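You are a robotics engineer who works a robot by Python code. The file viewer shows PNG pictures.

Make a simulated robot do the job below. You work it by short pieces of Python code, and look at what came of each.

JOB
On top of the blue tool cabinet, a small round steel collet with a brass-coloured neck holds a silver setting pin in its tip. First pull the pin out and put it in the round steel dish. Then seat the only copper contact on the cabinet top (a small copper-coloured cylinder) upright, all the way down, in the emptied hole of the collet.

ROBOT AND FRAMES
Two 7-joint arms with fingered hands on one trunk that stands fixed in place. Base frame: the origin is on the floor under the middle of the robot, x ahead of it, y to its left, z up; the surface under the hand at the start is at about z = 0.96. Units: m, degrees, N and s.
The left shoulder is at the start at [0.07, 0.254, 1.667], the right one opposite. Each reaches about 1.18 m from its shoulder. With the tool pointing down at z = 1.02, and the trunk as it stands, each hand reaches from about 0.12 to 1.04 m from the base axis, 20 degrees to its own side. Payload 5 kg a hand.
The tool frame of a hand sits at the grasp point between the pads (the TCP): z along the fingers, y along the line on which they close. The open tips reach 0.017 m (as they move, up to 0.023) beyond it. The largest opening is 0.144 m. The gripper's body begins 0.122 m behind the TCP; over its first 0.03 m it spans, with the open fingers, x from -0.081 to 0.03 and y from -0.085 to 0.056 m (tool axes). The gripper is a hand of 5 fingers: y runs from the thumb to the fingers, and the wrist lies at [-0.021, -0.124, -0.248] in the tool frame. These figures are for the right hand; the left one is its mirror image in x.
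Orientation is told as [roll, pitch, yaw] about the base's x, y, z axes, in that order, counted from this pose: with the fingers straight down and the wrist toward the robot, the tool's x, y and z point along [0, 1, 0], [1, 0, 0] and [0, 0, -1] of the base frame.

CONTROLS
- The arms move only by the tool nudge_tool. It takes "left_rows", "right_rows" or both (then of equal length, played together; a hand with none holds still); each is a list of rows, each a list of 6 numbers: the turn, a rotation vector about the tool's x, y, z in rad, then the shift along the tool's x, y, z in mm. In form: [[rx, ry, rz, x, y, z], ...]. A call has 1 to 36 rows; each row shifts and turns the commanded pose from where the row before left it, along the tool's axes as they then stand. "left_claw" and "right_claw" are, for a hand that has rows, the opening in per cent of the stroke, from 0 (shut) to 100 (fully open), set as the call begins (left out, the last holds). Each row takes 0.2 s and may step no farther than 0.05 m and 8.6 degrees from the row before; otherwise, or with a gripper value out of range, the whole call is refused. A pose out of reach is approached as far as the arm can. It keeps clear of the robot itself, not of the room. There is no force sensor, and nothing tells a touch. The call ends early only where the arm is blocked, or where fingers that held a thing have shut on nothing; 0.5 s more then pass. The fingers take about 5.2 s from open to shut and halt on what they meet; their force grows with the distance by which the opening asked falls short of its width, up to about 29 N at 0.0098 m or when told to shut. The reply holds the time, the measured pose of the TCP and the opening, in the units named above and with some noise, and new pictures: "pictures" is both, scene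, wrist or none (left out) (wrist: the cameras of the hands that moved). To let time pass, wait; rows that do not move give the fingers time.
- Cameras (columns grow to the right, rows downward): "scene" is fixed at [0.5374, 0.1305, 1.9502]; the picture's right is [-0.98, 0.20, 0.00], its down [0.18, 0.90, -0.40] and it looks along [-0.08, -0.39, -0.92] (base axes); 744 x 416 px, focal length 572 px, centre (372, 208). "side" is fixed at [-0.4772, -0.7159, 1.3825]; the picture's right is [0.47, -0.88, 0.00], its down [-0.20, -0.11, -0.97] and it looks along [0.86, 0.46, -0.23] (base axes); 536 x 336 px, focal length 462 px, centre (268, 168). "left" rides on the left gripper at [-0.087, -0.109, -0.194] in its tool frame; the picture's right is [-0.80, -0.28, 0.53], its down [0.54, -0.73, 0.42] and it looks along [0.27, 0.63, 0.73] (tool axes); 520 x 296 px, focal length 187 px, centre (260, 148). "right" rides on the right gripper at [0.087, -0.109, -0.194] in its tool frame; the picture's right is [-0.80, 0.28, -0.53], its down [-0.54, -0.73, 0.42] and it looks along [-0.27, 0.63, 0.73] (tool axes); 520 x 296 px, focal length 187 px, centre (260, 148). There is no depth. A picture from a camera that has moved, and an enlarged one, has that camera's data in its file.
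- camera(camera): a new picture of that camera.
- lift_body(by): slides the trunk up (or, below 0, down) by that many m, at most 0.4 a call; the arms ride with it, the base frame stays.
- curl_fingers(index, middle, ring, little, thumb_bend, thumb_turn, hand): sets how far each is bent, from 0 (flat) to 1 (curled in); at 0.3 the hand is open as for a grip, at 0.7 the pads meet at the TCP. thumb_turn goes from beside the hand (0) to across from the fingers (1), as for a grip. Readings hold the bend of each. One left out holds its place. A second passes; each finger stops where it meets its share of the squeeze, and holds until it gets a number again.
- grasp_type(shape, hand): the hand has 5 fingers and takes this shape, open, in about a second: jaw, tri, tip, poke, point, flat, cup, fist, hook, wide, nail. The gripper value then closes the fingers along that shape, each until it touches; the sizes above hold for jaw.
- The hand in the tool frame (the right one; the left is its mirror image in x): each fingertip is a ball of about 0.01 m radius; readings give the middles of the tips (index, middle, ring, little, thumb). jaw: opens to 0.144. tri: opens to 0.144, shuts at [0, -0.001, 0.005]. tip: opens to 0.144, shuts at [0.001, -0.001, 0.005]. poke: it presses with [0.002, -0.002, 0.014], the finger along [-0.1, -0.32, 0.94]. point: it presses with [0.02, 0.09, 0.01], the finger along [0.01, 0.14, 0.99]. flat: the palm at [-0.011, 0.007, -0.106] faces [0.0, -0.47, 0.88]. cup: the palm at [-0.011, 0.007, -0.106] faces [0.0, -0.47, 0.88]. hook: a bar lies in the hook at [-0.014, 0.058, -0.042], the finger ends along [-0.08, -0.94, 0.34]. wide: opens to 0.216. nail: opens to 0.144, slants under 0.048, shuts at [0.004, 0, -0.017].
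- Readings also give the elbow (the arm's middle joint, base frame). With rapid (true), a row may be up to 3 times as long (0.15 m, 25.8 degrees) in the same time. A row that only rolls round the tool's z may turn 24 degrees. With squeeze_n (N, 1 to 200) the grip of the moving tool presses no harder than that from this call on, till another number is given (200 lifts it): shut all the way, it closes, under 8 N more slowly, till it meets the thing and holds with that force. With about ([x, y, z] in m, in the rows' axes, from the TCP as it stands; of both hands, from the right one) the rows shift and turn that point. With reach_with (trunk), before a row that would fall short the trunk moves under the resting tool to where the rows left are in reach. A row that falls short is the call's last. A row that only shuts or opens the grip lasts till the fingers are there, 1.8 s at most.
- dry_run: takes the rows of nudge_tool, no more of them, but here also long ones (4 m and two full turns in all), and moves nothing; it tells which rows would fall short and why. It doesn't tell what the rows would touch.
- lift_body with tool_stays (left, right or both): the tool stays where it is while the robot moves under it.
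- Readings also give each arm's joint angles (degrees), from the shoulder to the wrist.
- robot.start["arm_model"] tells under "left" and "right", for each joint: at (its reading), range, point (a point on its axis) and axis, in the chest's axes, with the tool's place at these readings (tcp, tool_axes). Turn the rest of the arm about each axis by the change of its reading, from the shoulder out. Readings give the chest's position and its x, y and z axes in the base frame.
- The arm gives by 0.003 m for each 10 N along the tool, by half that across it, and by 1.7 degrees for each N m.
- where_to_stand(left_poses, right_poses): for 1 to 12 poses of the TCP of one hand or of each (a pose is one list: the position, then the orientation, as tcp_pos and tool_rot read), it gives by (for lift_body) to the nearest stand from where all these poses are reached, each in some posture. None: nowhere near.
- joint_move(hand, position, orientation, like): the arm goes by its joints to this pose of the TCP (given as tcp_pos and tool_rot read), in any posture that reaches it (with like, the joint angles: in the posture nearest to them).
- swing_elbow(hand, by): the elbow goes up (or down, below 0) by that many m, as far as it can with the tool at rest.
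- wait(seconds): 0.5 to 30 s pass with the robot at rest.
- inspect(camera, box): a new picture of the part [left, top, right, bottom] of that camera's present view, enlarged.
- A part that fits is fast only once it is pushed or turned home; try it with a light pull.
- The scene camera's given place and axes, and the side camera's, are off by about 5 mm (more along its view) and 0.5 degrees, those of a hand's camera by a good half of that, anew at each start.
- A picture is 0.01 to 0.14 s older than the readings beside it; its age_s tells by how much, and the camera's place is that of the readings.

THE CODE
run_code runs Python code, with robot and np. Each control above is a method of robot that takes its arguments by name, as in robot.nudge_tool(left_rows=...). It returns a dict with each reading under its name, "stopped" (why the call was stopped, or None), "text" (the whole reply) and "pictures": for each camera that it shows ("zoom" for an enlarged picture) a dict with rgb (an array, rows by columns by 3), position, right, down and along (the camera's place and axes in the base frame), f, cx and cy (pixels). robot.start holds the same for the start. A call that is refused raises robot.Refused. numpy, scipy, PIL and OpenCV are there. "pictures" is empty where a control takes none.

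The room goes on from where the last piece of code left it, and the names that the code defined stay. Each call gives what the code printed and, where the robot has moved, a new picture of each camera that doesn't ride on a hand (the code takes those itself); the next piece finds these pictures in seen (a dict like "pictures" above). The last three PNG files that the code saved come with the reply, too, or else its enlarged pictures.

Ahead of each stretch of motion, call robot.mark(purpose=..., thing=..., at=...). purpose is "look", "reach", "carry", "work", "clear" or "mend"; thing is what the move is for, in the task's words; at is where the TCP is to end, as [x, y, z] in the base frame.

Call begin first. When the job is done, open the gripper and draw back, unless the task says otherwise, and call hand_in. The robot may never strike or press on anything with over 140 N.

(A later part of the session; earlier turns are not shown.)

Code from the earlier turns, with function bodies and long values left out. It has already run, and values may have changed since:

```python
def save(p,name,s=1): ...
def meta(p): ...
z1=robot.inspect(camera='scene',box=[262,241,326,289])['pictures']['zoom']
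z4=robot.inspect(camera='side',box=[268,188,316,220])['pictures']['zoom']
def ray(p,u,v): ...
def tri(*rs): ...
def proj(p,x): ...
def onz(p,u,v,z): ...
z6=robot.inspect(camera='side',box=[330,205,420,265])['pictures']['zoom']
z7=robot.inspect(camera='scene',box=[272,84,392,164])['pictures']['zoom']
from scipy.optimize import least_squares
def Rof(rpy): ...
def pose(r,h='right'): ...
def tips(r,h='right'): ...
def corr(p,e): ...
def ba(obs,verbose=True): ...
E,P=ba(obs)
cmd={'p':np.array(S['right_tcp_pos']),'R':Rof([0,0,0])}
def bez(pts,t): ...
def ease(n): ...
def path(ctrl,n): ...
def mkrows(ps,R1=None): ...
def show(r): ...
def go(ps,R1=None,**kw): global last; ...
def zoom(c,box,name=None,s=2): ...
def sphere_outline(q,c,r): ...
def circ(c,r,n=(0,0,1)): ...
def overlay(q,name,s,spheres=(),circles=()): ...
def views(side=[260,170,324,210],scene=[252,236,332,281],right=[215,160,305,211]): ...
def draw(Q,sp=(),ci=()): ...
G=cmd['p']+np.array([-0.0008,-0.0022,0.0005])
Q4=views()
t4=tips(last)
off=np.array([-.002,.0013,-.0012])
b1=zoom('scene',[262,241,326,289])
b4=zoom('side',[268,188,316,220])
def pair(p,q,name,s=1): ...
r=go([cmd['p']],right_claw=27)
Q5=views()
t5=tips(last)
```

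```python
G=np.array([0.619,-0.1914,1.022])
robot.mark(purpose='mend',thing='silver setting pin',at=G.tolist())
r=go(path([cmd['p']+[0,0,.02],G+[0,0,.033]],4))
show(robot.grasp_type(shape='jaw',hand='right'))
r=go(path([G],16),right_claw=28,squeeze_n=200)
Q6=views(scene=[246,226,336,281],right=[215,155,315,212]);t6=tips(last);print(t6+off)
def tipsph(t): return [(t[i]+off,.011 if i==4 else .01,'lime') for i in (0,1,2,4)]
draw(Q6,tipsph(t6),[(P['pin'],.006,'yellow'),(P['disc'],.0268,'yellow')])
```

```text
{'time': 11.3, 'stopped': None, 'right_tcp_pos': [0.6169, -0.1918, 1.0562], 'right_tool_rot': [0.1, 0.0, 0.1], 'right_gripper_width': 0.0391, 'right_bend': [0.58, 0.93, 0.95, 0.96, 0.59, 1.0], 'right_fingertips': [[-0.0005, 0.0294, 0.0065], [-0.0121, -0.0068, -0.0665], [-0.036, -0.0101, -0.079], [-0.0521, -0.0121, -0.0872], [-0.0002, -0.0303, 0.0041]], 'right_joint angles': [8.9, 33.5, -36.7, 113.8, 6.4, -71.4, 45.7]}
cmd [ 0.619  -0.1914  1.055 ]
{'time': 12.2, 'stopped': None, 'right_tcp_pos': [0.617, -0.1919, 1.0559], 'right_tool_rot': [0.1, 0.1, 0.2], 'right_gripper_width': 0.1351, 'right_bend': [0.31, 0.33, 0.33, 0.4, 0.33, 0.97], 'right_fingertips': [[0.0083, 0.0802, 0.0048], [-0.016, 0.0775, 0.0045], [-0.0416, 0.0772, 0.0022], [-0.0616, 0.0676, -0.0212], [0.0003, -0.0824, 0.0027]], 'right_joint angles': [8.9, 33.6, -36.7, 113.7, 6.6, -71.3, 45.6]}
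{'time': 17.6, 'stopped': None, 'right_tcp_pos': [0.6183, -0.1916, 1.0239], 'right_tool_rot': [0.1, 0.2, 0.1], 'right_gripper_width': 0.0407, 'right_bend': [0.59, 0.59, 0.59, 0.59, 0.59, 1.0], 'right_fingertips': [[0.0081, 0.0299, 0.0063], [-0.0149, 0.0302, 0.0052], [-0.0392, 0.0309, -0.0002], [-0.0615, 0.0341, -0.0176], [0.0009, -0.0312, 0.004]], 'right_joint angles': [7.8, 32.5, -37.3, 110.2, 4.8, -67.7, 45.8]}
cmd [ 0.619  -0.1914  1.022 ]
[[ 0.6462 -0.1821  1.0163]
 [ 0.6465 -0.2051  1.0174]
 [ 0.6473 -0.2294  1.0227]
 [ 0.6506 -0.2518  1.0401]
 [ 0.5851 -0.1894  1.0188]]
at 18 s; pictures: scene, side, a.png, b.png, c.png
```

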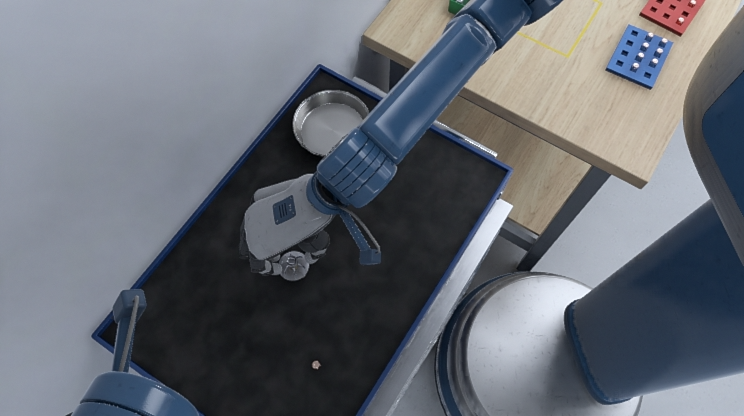

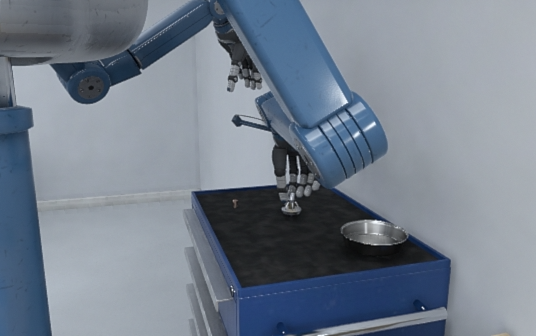

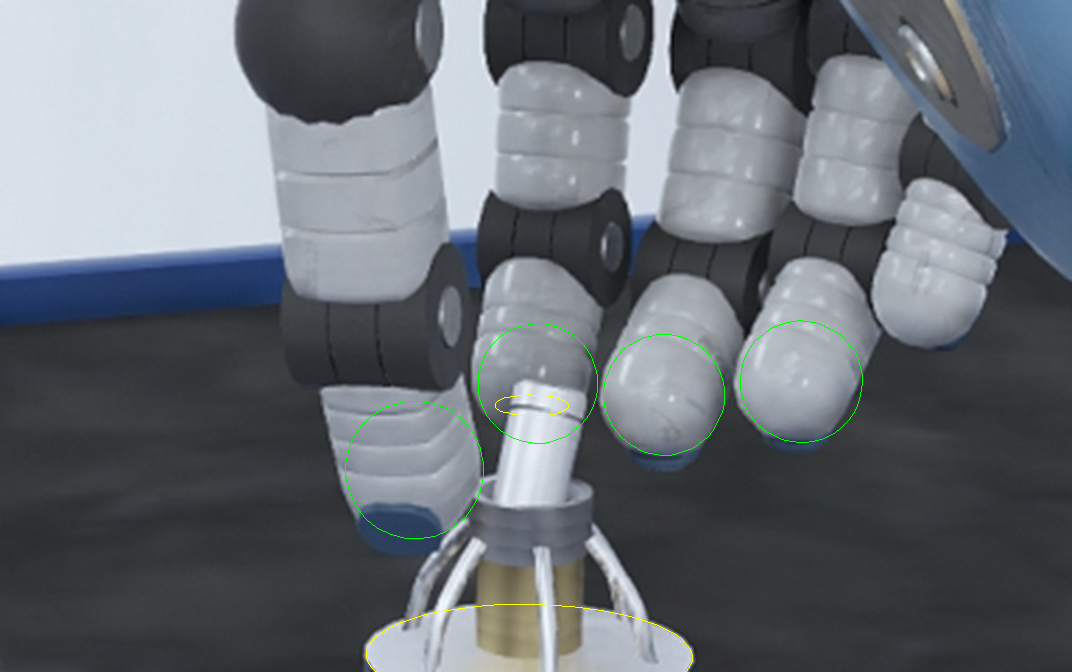

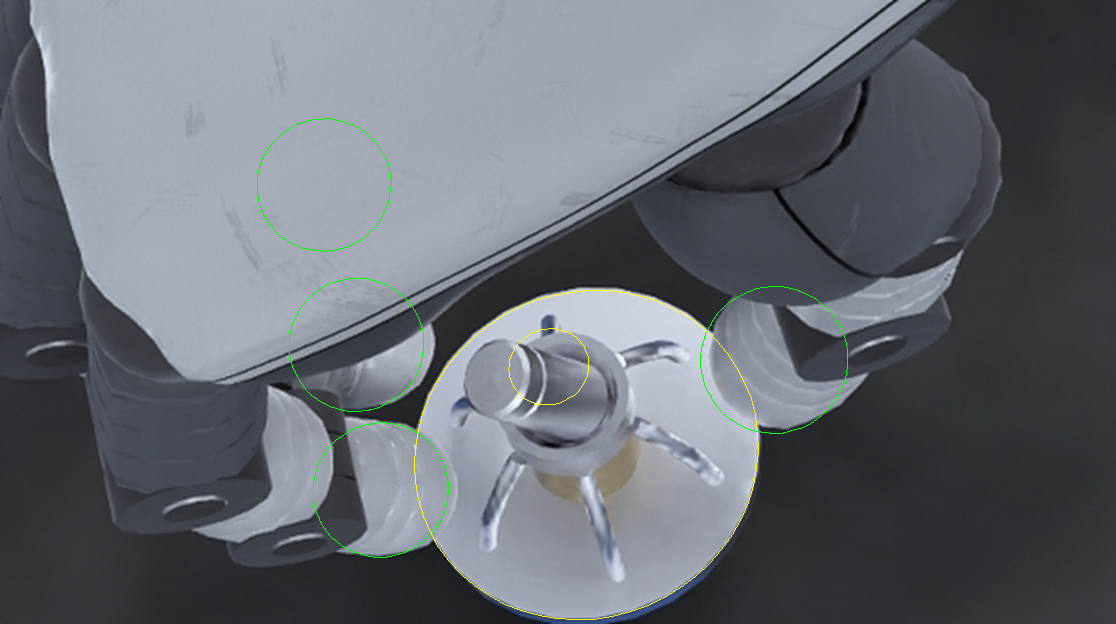

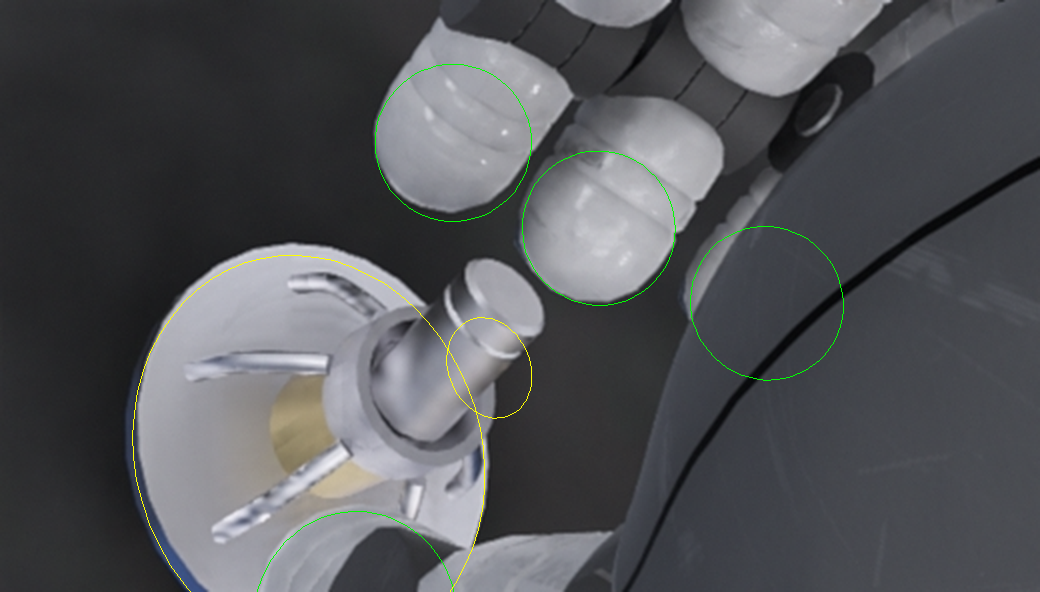

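```python
robot.mark(purpose='mend',thing='silver setting pin',at=cmd['p'].tolist())
r=go([cmd['p']],right_claw=9,squeeze_n=5)
VB=dict(scene=[256,236,326,283],right=[215,160,305,212],side=[262,180,318,220])
Q7=views(**VB);t7=tips(last);print(t7+off)
draw(Q7,tipsph(t7),[(P['pin'],.006,'yellow'),(P['disc'],.0268,'yellow')])
```

```text
{'time': 19.1, 'stopped': None, 'right_tcp_pos': [0.6184, -0.1915, 1.0241], 'right_tool_rot': [0.1, 0.1, 0.1], 'right_gripper_width': 0.0132, 'right_bend': [0.67, 0.67, 0.66, 0.66, 0.66, 1.0], 'right_fingertips': [[0.0075, 0.0162, 0.0049], [-0.0159, 0.0164, 0.0054], [-0.0397, 0.0181, 0.0001], [-0.0613, 0.0208, -0.0169], [-0.0005, -0.0156, 0.0031]], 'right_joint angles': [7.8, 32.5, -37.3, 110.2, 4.8, -67.7, 45.8]}
cmd [ 0.619  -0.1914  1.022 ]
[[ 0.6326 -0.1827  1.018 ]
 [ 0.6328 -0.2061  1.0174]
 [ 0.6346 -0.2299  1.0227]
 [ 0.6373 -0.2515  1.0397]
 [ 0.6008 -0.1907  1.0198]]
at 19 s; pictures: scene, side, a.png, b.png, c.png
```

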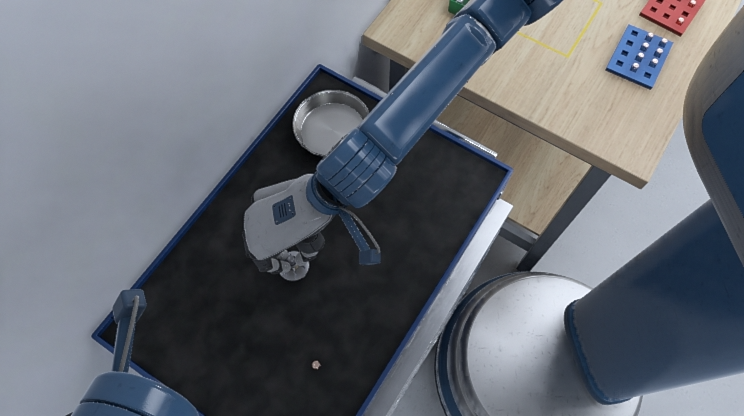

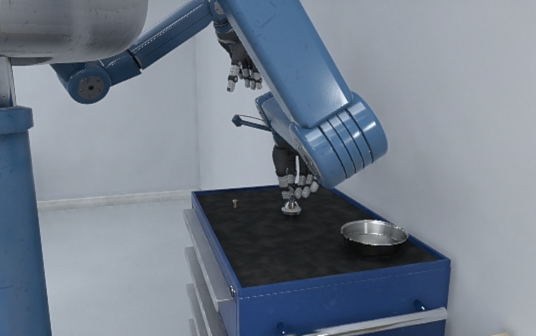

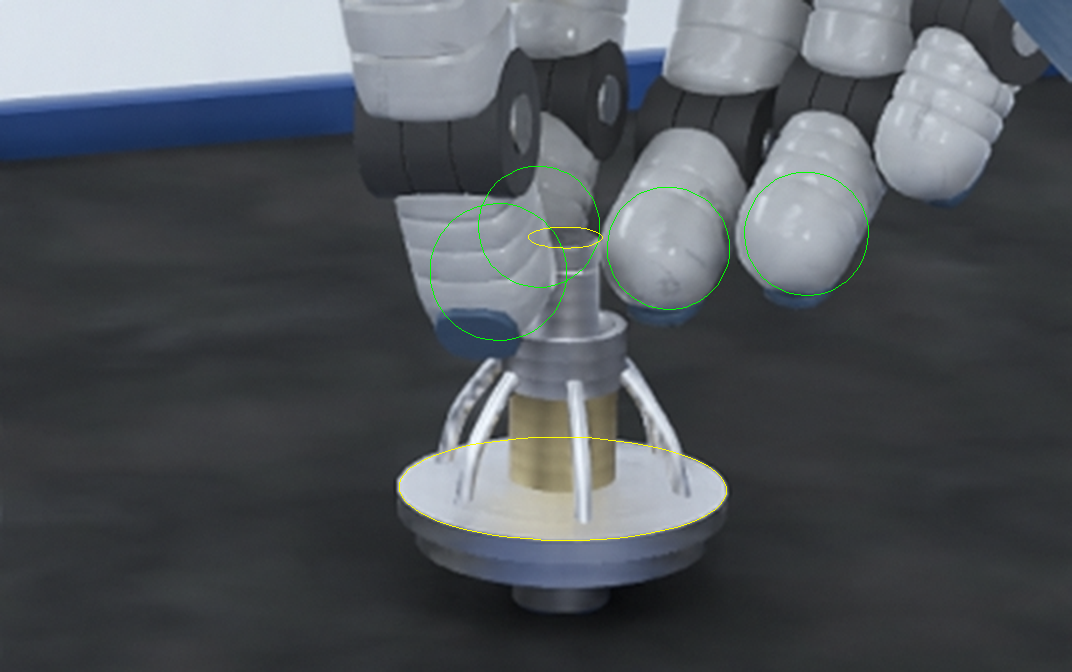

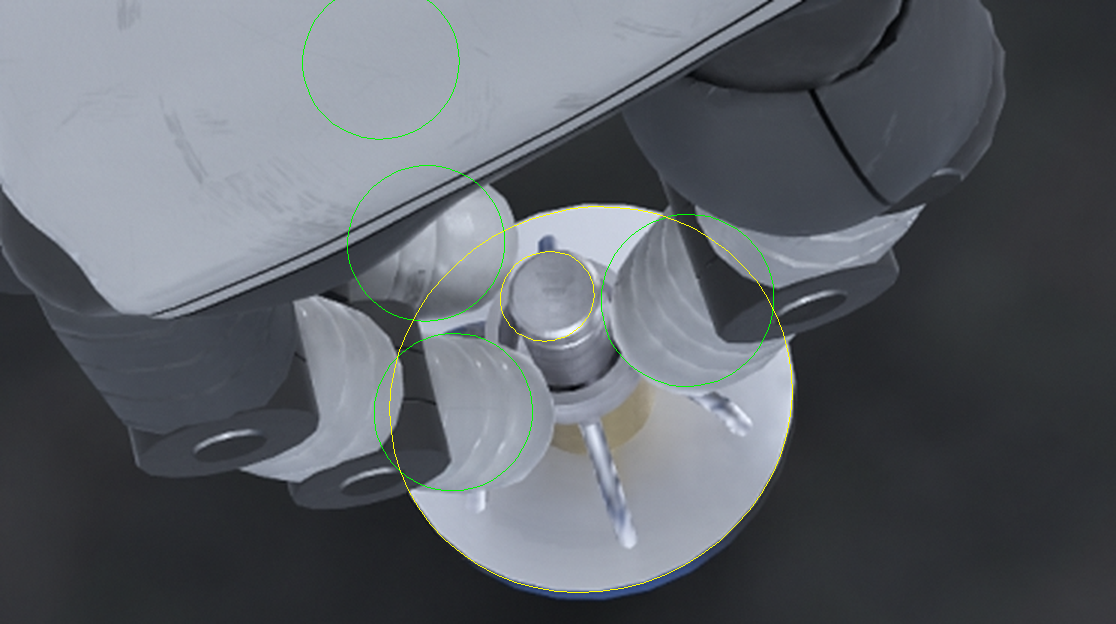

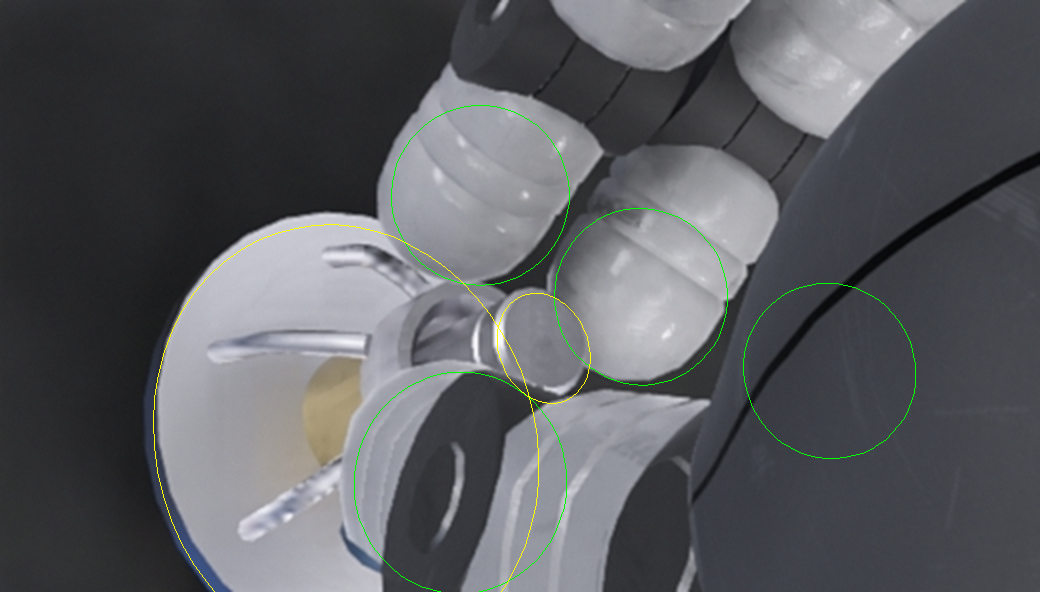

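```python
robot.mark(purpose='reach',thing='silver setting pin',at=cmd['p'].tolist())
r=go([cmd['p']],right_claw=0,squeeze_n=5)
off=np.array([-.0032,.0013,-.0012])
Q8=views(**VB);t8=tips(last);print(t8+off)
draw(Q8,tipsph(t8),[(P['pin'],.006,'yellow'),(P['disc'],.0268,'yellow')])
```

```text
{'time': 20.6, 'stopped': None, 'right_tcp_pos': [0.6185, -0.1915, 1.0241], 'right_tool_rot': [0.1, 0.1, 0.1], 'right_gripper_width': 0.0015, 'right_bend': [0.71, 0.68, 0.71, 0.71, 0.69, 1.0], 'right_fingertips': [[0.0094, 0.0073, 0.0048], [-0.0153, 0.0126, 0.0055], [-0.0387, 0.0042, 0.0002], [-0.0613, 0.0072, -0.0158], [0.0009, -0.0105, 0.0038]], 'right_joint angles': [7.8, 32.5, -37.3, 110.2, 4.7, -67.7, 45.8]}
cmd [ 0.619  -0.1914  1.022 ]
[[ 0.6226 -0.1808  1.0181]
 [ 0.6279 -0.2055  1.0174]
 [ 0.6196 -0.2289  1.0226]
 [ 0.6226 -0.2515  1.0386]
 [ 0.6048 -0.1893  1.0191]]
at 21 s; pictures: scene, side, a.png, b.png, c.png
```

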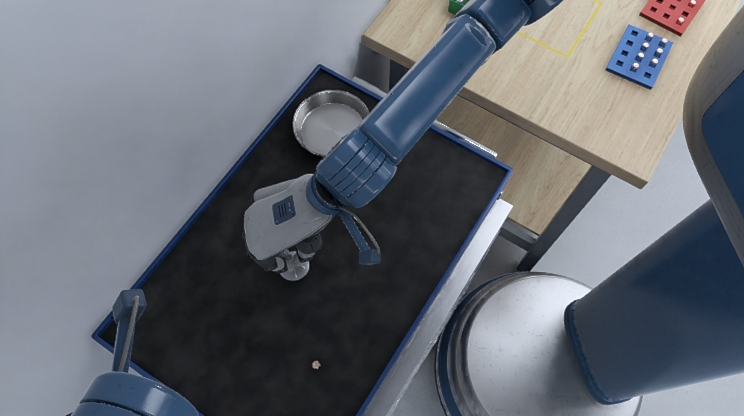

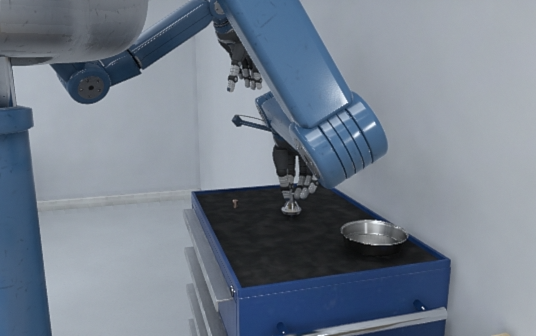

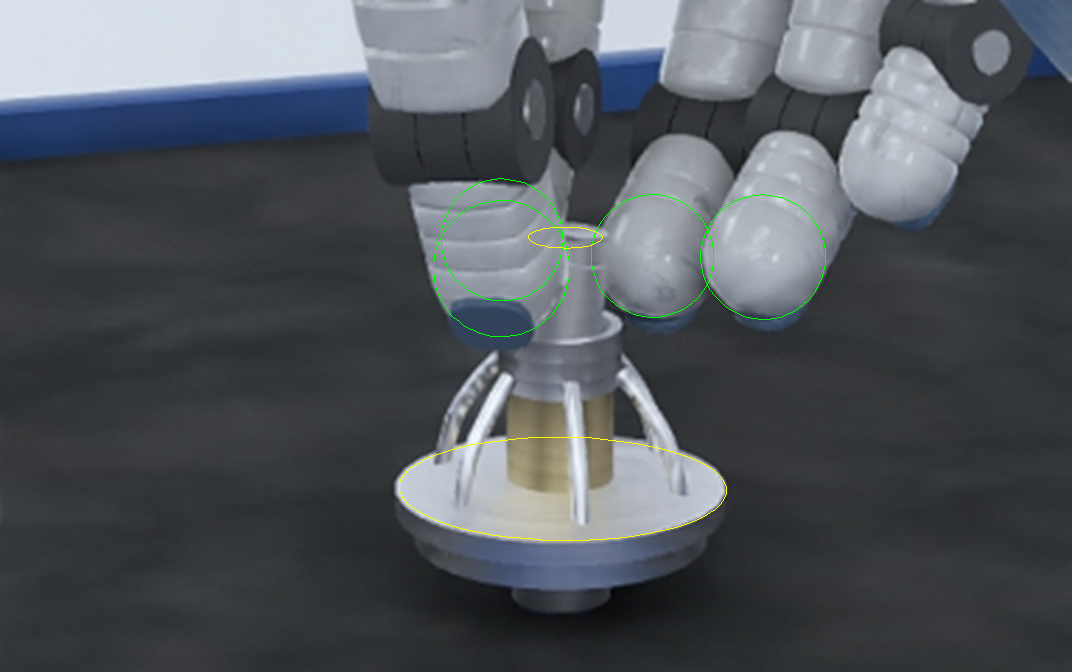

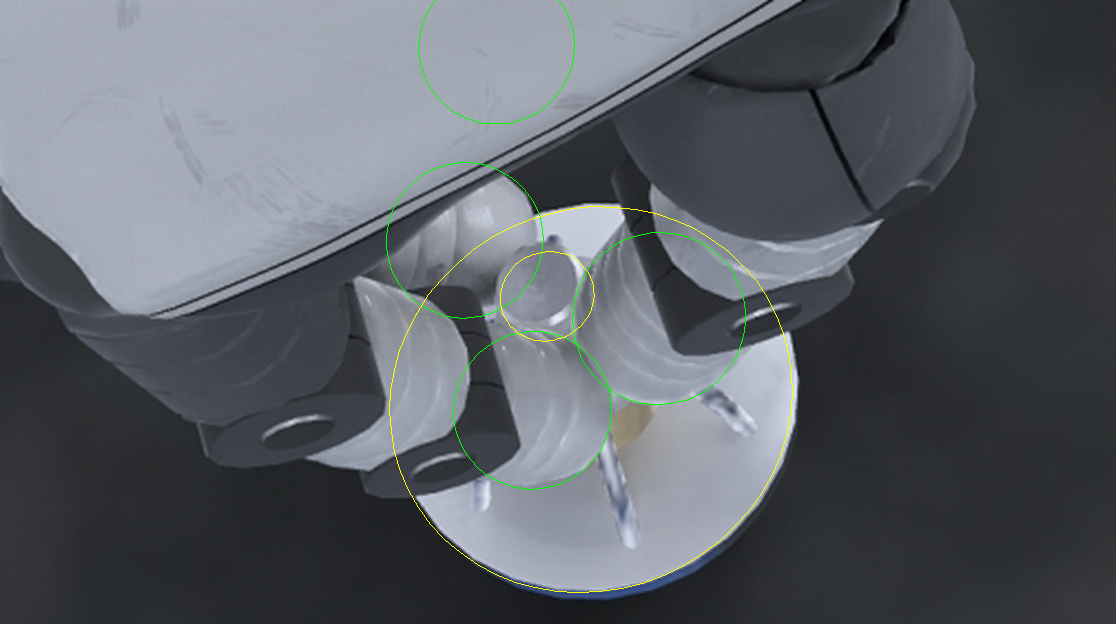

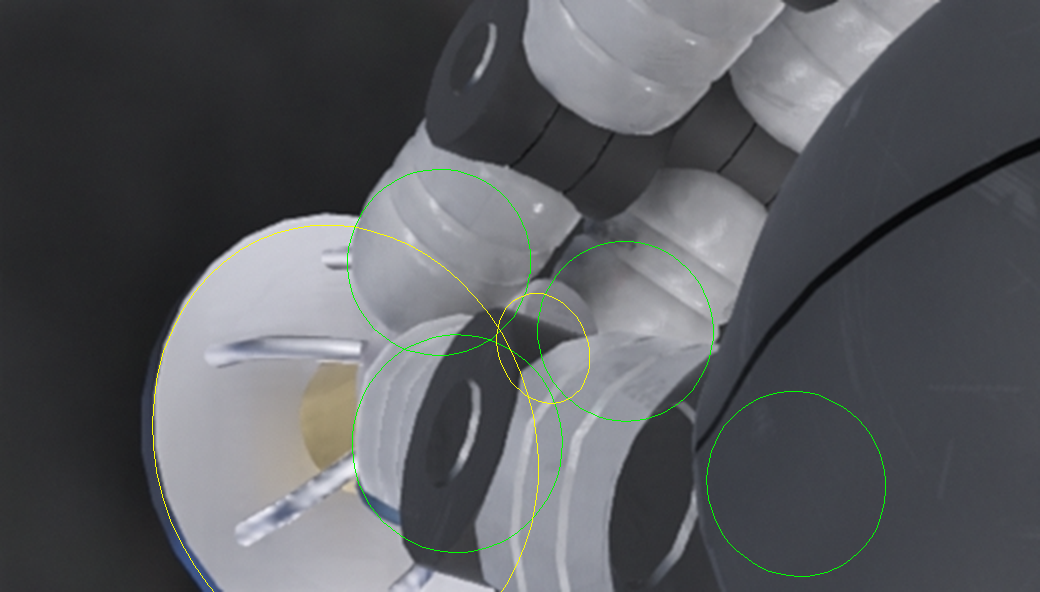

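```python
G_pin=cmd['p'].copy()
U=G_pin+[0,0,.028]
robot.mark(purpose='work',thing='silver setting pin',at=U.tolist())
r=go(path([U],7))
VB2=dict(scene=[256,232,326,283],right=[205,160,305,217],side=[256,172,324,220])
Q9=views(**VB2);t9=tips(last);print(t9+off)
draw(Q9,[],[(P['pin']+[0,0,.028],.006,'yellow'),(P['disc'],.0268,'yellow')])
```

```text
{'time': 22.3, 'stopped': None, 'right_tcp_pos': [0.6171, -0.1919, 1.0507], 'right_tool_rot': [0.1, 0.1, 0.1], 'right_gripper_width': 0.0013, 'right_bend': [0.71, 0.68, 0.71, 0.71, 0.69, 1.0], 'right_fingertips': [[0.0086, 0.0058, 0.0055], [-0.0153, 0.0126, 0.0055], [-0.0387, 0.0042, 0.0002], [-0.0613, 0.0072, -0.0158], [0.0008, -0.0118, 0.0039]], 'right_joint angles': [8.4, 33.2, -36.4, 113.3, 6.1, -70.8, 45.3]}
cmd [ 0.619  -0.1914  1.05  ]
[[ 0.6197 -0.182   1.044 ]
 [ 0.6265 -0.2059  1.044 ]
 [ 0.6182 -0.2293  1.0492]
 [ 0.6212 -0.2519  1.0652]
 [ 0.6021 -0.1898  1.0456]]
at 22 s; pictures: scene, side, a.png, b.png, c.png
```

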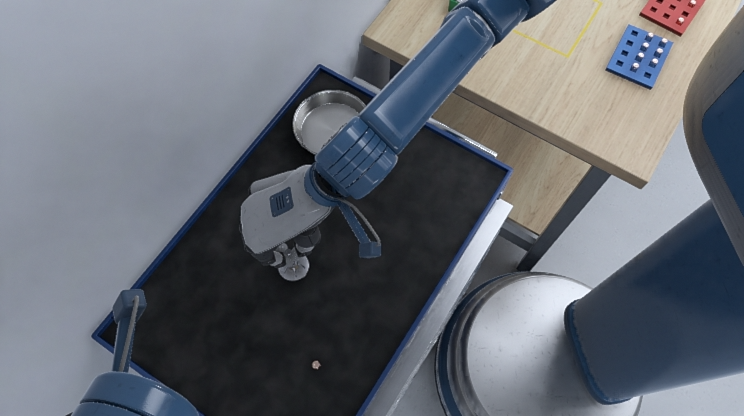

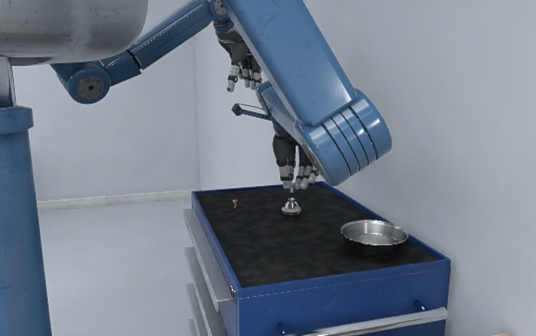

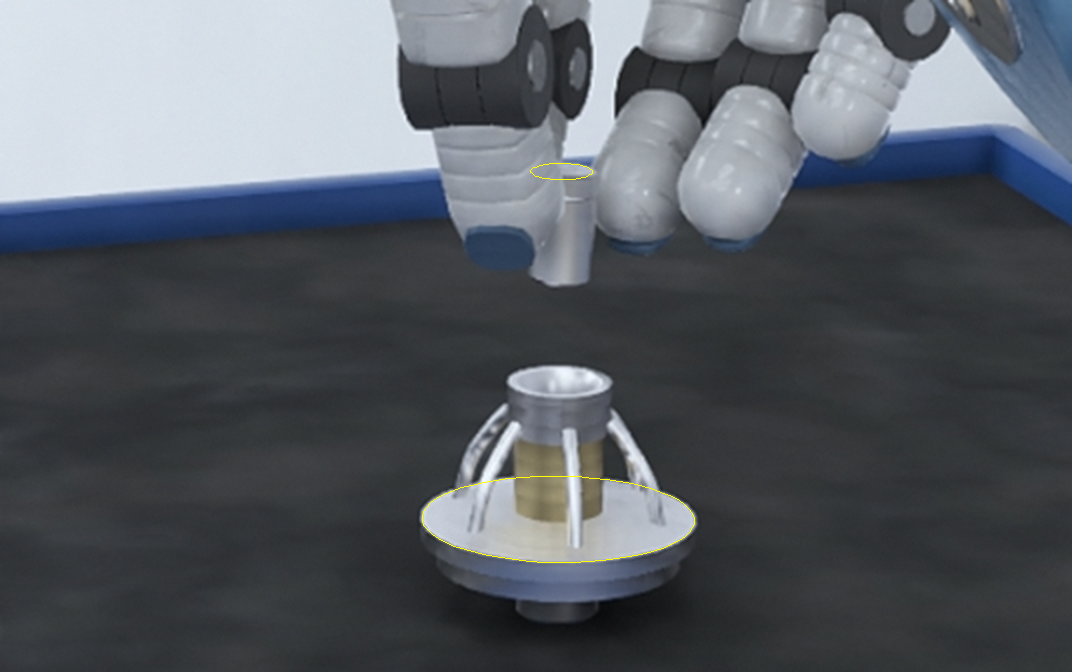

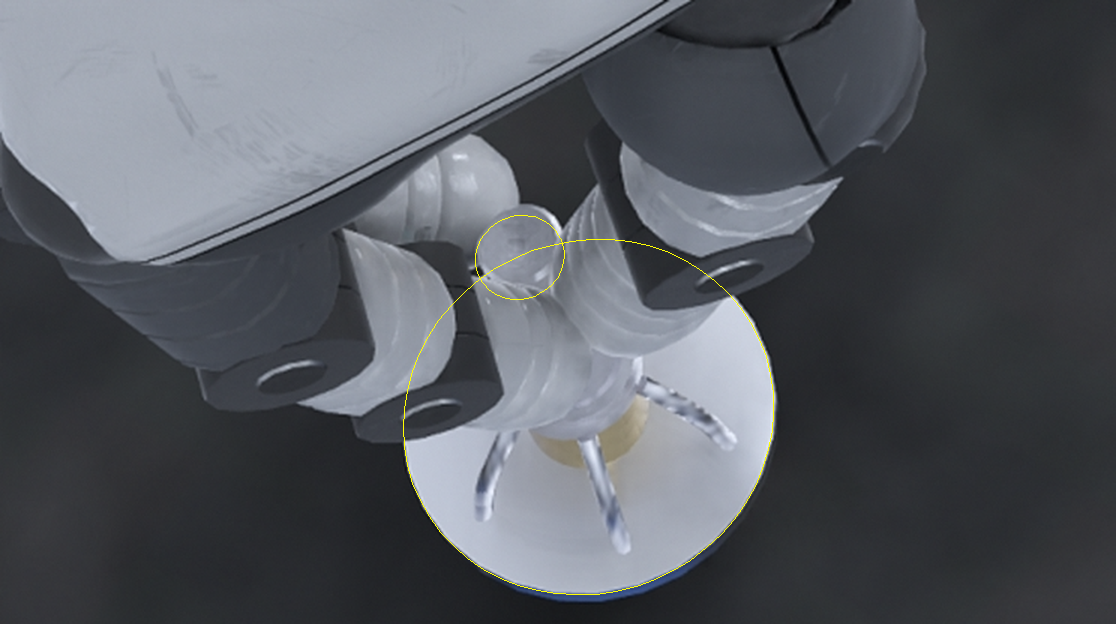

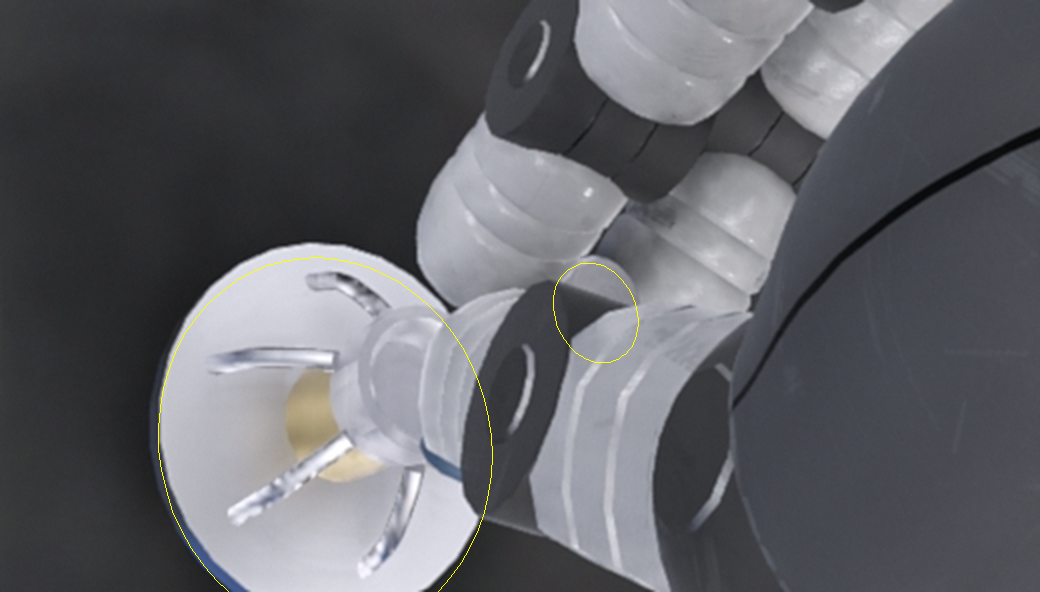

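```python
qs,qd=corr(z7,E['scene']),corr(z6,E['side'])
def fitcirc(pts,x0):
    def res(x): return [np.linalg.norm(onz(q,u,v,x[2])[:2]-x[:2])-x[3] for q,u,v in pts]
    s=least_squares(res,x0,x_scale=1e-3);return s.x,np.round(s.fun*1e3,2)
fl=[(qs,u/1.5,v/1.5) for u,v in [(318,370),(570,150),(817,350),(420,195),(735,203),(345,475)]]+[(qd,u/2,v/2) for u,v in [(470,320),(240,362),(810,415),(650,345)]]
print('floor',fitcirc(fl,[.5,-.46,.964,.055]))
rm=[(qs,u/1.5,v/1.5) for u,v in [(256,315),(570,46),(860,295),(560,568)]]+[(qd,u/2,v/2) for u,v in [(150,275),(430,171),(912,340),(620,450)]]
print('rim',fitcirc(rm,[.5,-.46,.997,.075]))
k1=corr(zoom('side',[274,178,310,202]),E['side']);k2=corr(zoom('scene',[272,240,312,266]),E['scene'])
c=P['pin']+[0,0,.028]
overlay(k1,'a.png',2,[],[(c,.006,'yellow'),(c-[0,0,.021],.006,'yellow'),(P['ring'],.0102,'yellow')]);overlay(k2,'b.png',1.5,[],[(c,.006,'yellow')])
```

```text
floor (array([ 0.5003, -0.4567,  0.9704,  0.0636]), array([-0.24,  0.51, -0.45,  0.57, -0.11,  0.02,  0.49,  0.35, -0.33,
       -0.8 ]))
rim (array([ 0.5004, -0.4573,  0.9998,  0.0754]), array([-0.45, -0.15, -1.  , -0.72, -0.02,  1.42, -0.8 ,  1.73]))
at 22 s; pictures: a.png, b.png
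```

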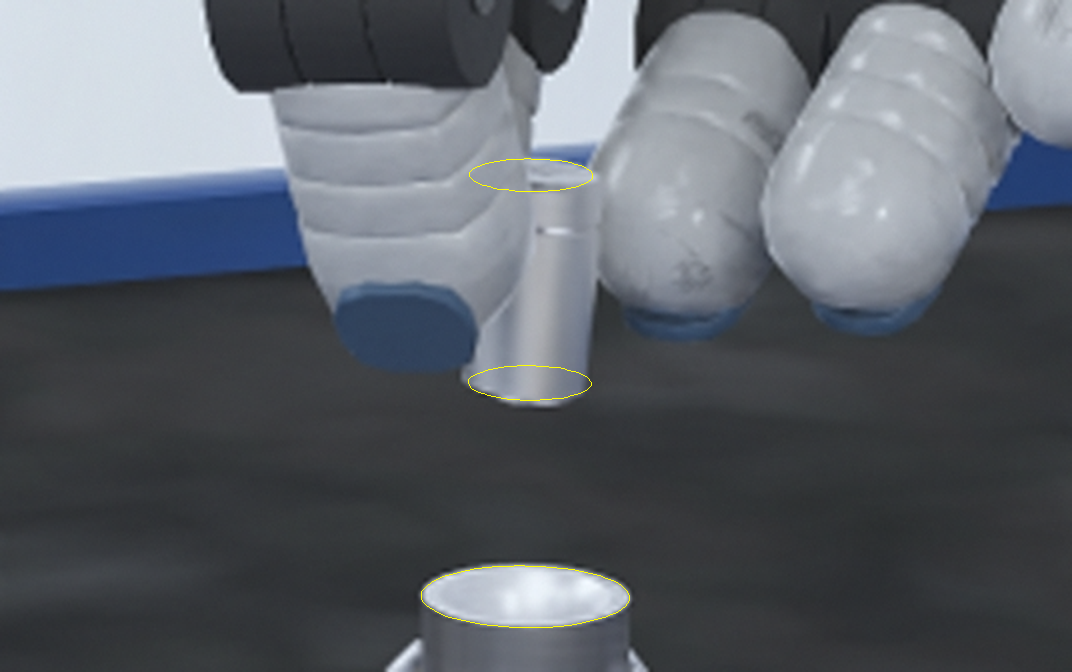

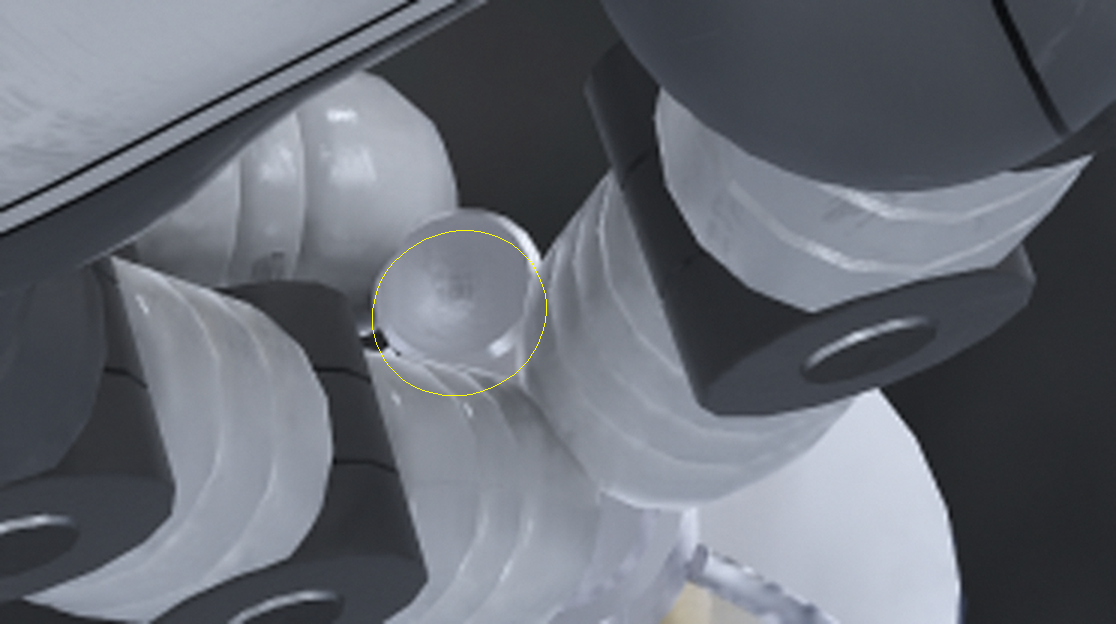

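```python
D=np.array([0.501,-0.440,0.9935])
robot.mark(purpose='carry',thing='silver setting pin',at=D.tolist())
ps=path([cmd['p']+[-.01,-.03,.035],D+[0,0.0,.11],D+[0,0,.07],D],15)
print(robot.dry_run(right_rows=mkrows(ps)[0])['text'])
r=go(ps)
VD=dict(scene=[282,90,382,160],right=[190,145,320,225],side=[326,200,416,260])
Q10=views(**VD)
c=cmd['p']+[-.0008,-.003,-.0005]
draw(Q10,[],[(c,.006,'yellow'),(c-[0,0,.0215],.006,'yellow')])
```

```text
every row is in reach
right fingertips at the last pose, as now bent (base frame): [[0.505, -0.431, 0.991], [0.512, -0.456, 0.99], [0.503, -0.479, 0.996], [0.506, -0.5, 1.013], [0.488, -0.439, 0.992]]
{'time': 25.8, 'stopped': None, 'right_tcp_pos': [0.4998, -0.4403, 0.9973], 'right_tool_rot': [0.1, 0.1, 0.1], 'right_gripper_width': 0.0014, 'right_bend': [0.71, 0.68, 0.71, 0.71, 0.69, 1.0], 'right_fingertips': [[0.0086, 0.0058, 0.0055], [-0.0153, 0.0126, 0.0055], [-0.0387, 0.0042, 0.0002], [-0.0613, 0.0072, -0.0158], [0.0008, -0.0118, 0.0039]], 'right_joint angles': [-18.5, 59.4, -20.3, 113.1, 15.0, -41.0, 49.5]}
cmd [ 0.501  -0.44    0.9935]
at 26 s; pictures: scene, side, a.png, b.png, c.png
```

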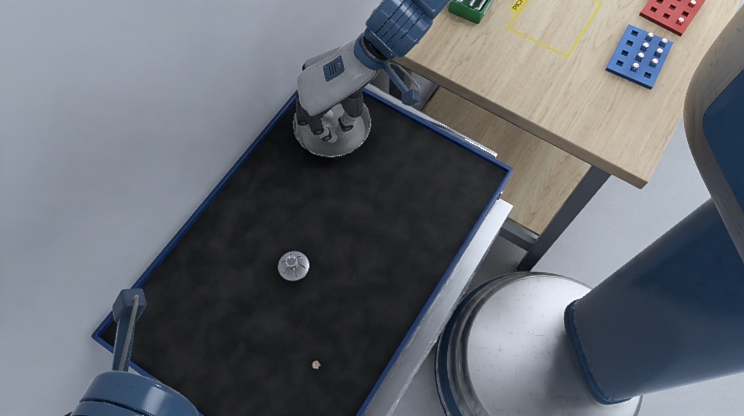

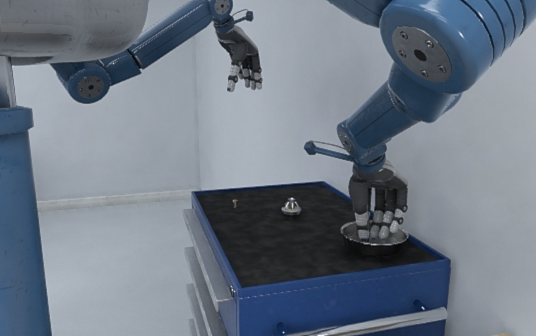

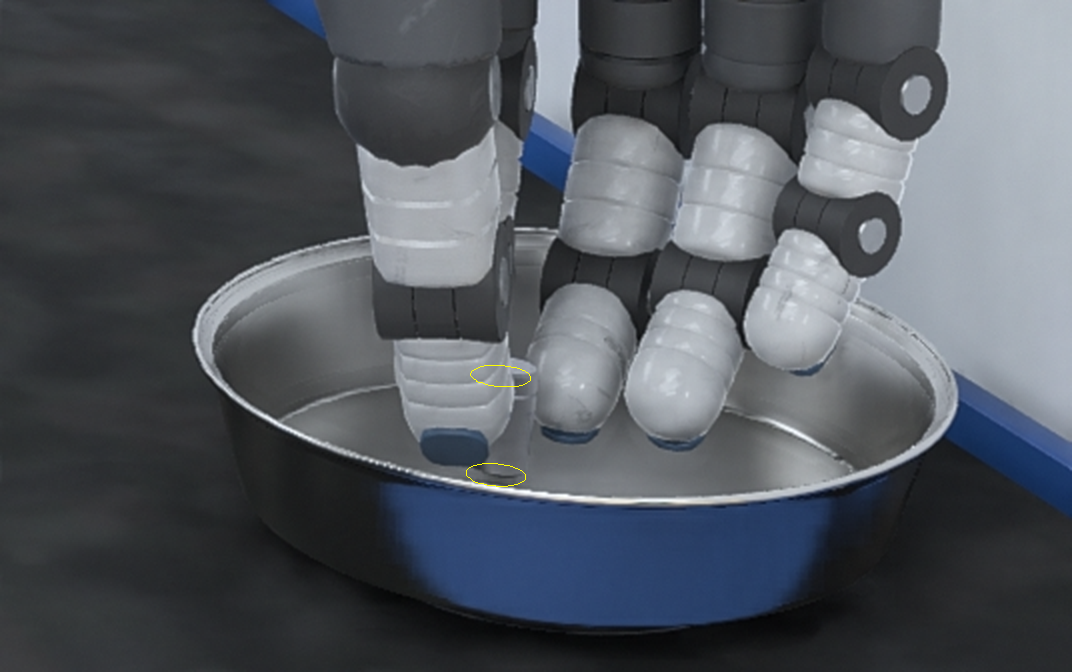

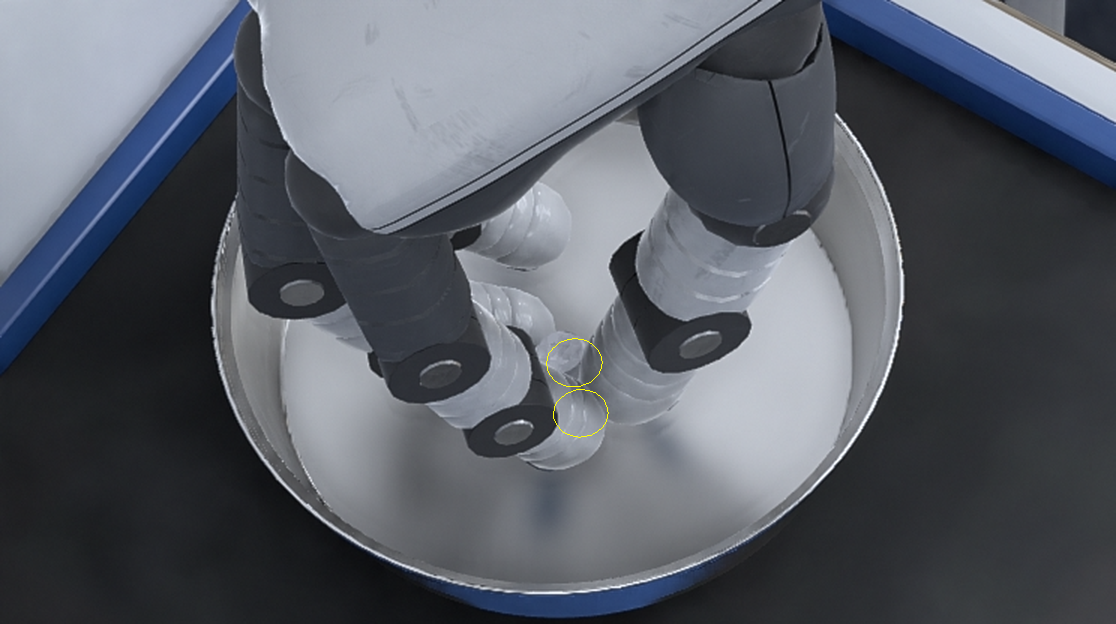

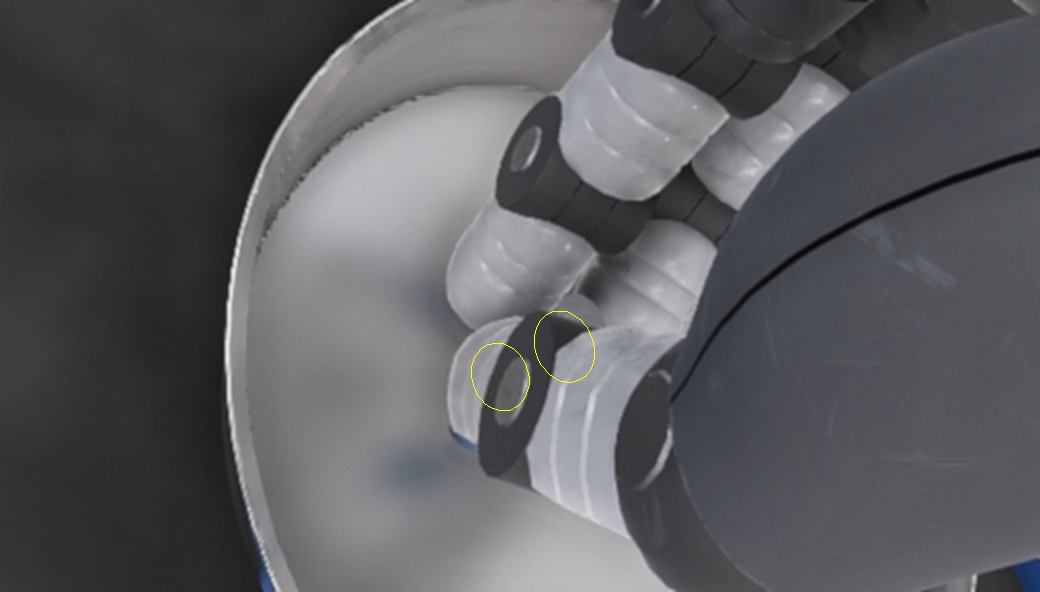

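```python
k1=corr(zoom('side',[354,228,386,248],'a.png'),E['side'])
k2=corr(zoom('scene',[274,250,314,282],'b.png',1.5),E['scene'])
k3=corr(zoom('side',[268,188,316,220],'c.png'),E['side'])
print(tri(ray(Q10[0],507/2,367/2),ray(Q10[1],564/1.5,354/1.5)))
```

```text
(array([ 0.5019, -0.4441,  0.9947]), [np.float64(0.0004004456538763358), np.float64(0.00040044565387640466)])
at 26 s; pictures: a.png, b.png, c.png
```

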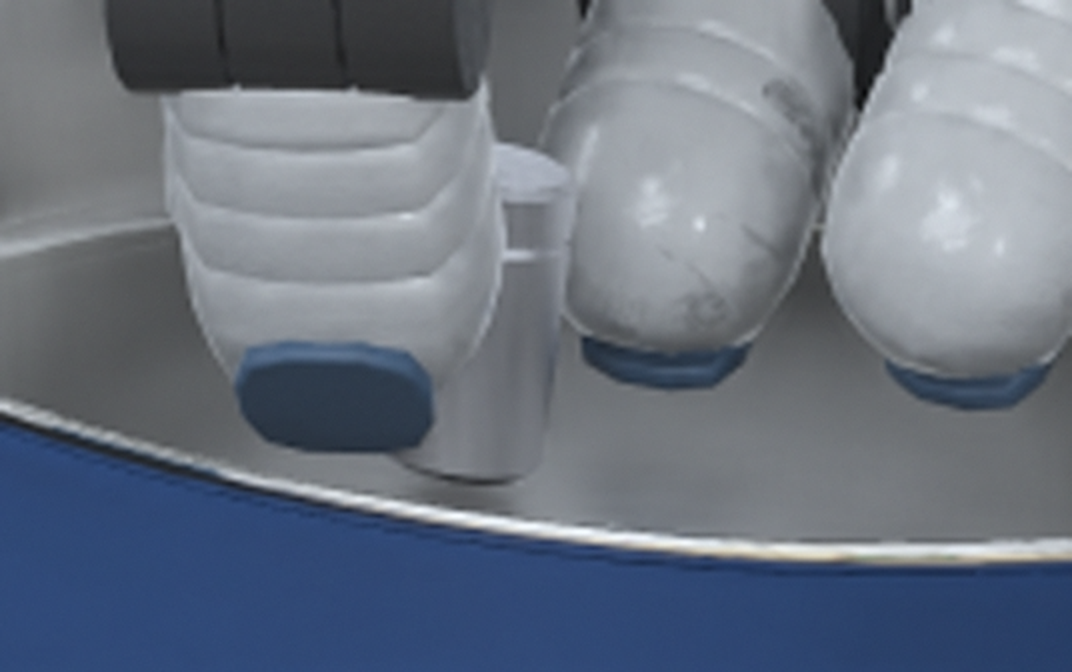

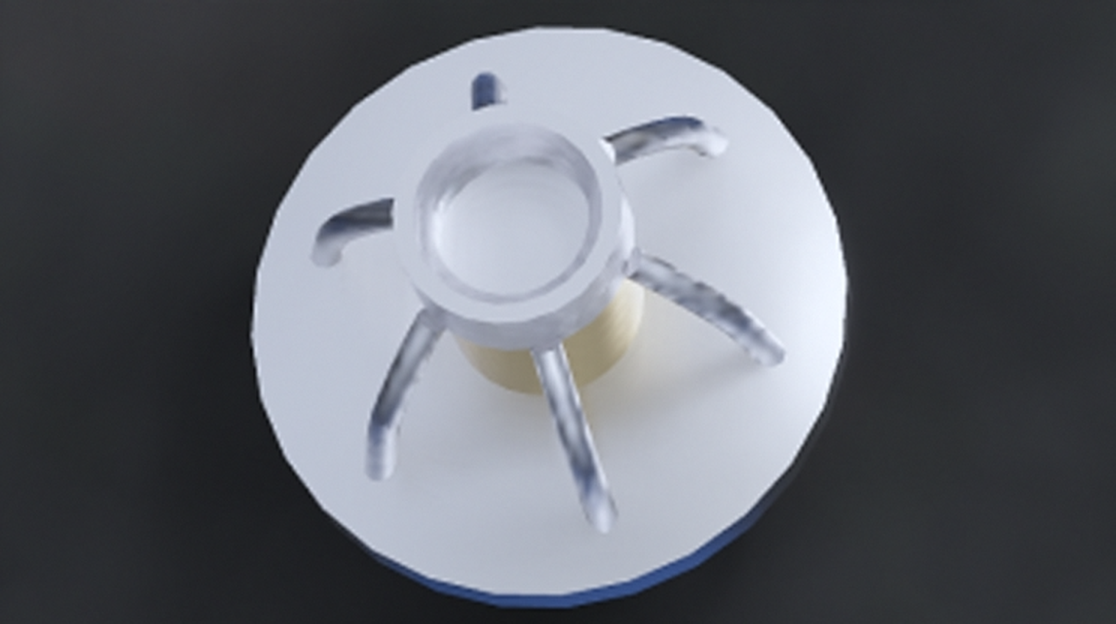

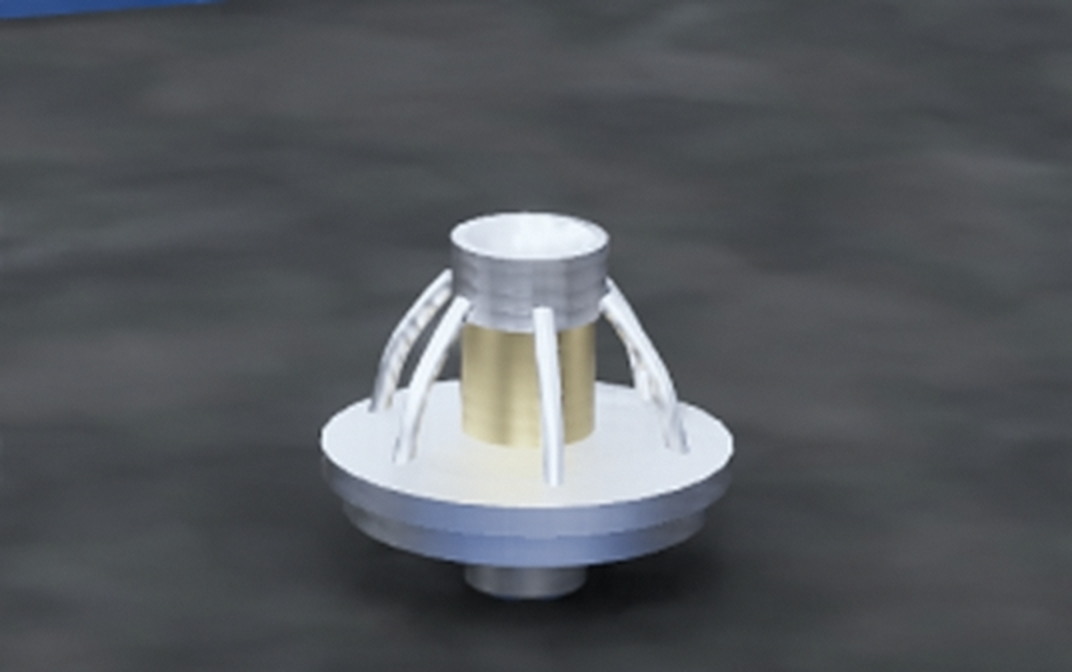

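```python
D=cmd['p']-[0,0,.0024]
robot.mark(purpose='carry',thing='silver setting pin',at=D.tolist())
r=go(path([D],2))
robot.mark(purpose='clear',thing='silver setting pin',at=D.tolist())
r=go([D],right_claw=22)
zoom('scene',[282,90,382,160],'a.png',1.5)
zoom('side',[326,200,416,260],'b.png')
```

```text
{'time': 26.6, 'stopped': None, 'right_tcp_pos': [0.5011, -0.439, 0.9961], 'right_tool_rot': [0.1, 0.1, 0.1], 'right_gripper_width': 0.0016, 'right_bend': [0.71, 0.69, 0.71, 0.71, 0.69, 1.0], 'right_fingertips': [[0.0086, 0.0058, 0.0055], [-0.016, 0.0125, 0.005], [-0.0387, 0.0042, 0.0002], [-0.0613, 0.0072, -0.0158], [0.0008, -0.0118, 0.0039]], 'right_joint angles': [-18.5, 59.3, -20.4, 113.0, 14.9, -40.9, 49.5]}
cmd [ 0.501  -0.44    0.9911]
{'time': 28.1, 'stopped': None, 'right_tcp_pos': [0.4992, -0.4408, 0.9945], 'right_tool_rot': [0.1, 0.1, 0.1], 'right_gripper_width': 0.0319, 'right_bend': [0.62, 0.61, 0.61, 0.61, 0.61, 1.0], 'right_fingertips': [[0.0092, 0.024, 0.005], [-0.0157, 0.026, 0.0057], [-0.0388, 0.026, 0.0006], [-0.0601, 0.0295, -0.0173], [0.0001, -0.0271, 0.0039]], 'right_joint angles': [-18.6, 59.2, -20.3, 112.9, 14.8, -40.8, 49.5]}
cmd [ 0.501  -0.44    0.9911]
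at 28 s; pictures: scene, side, a.png, b.png
```

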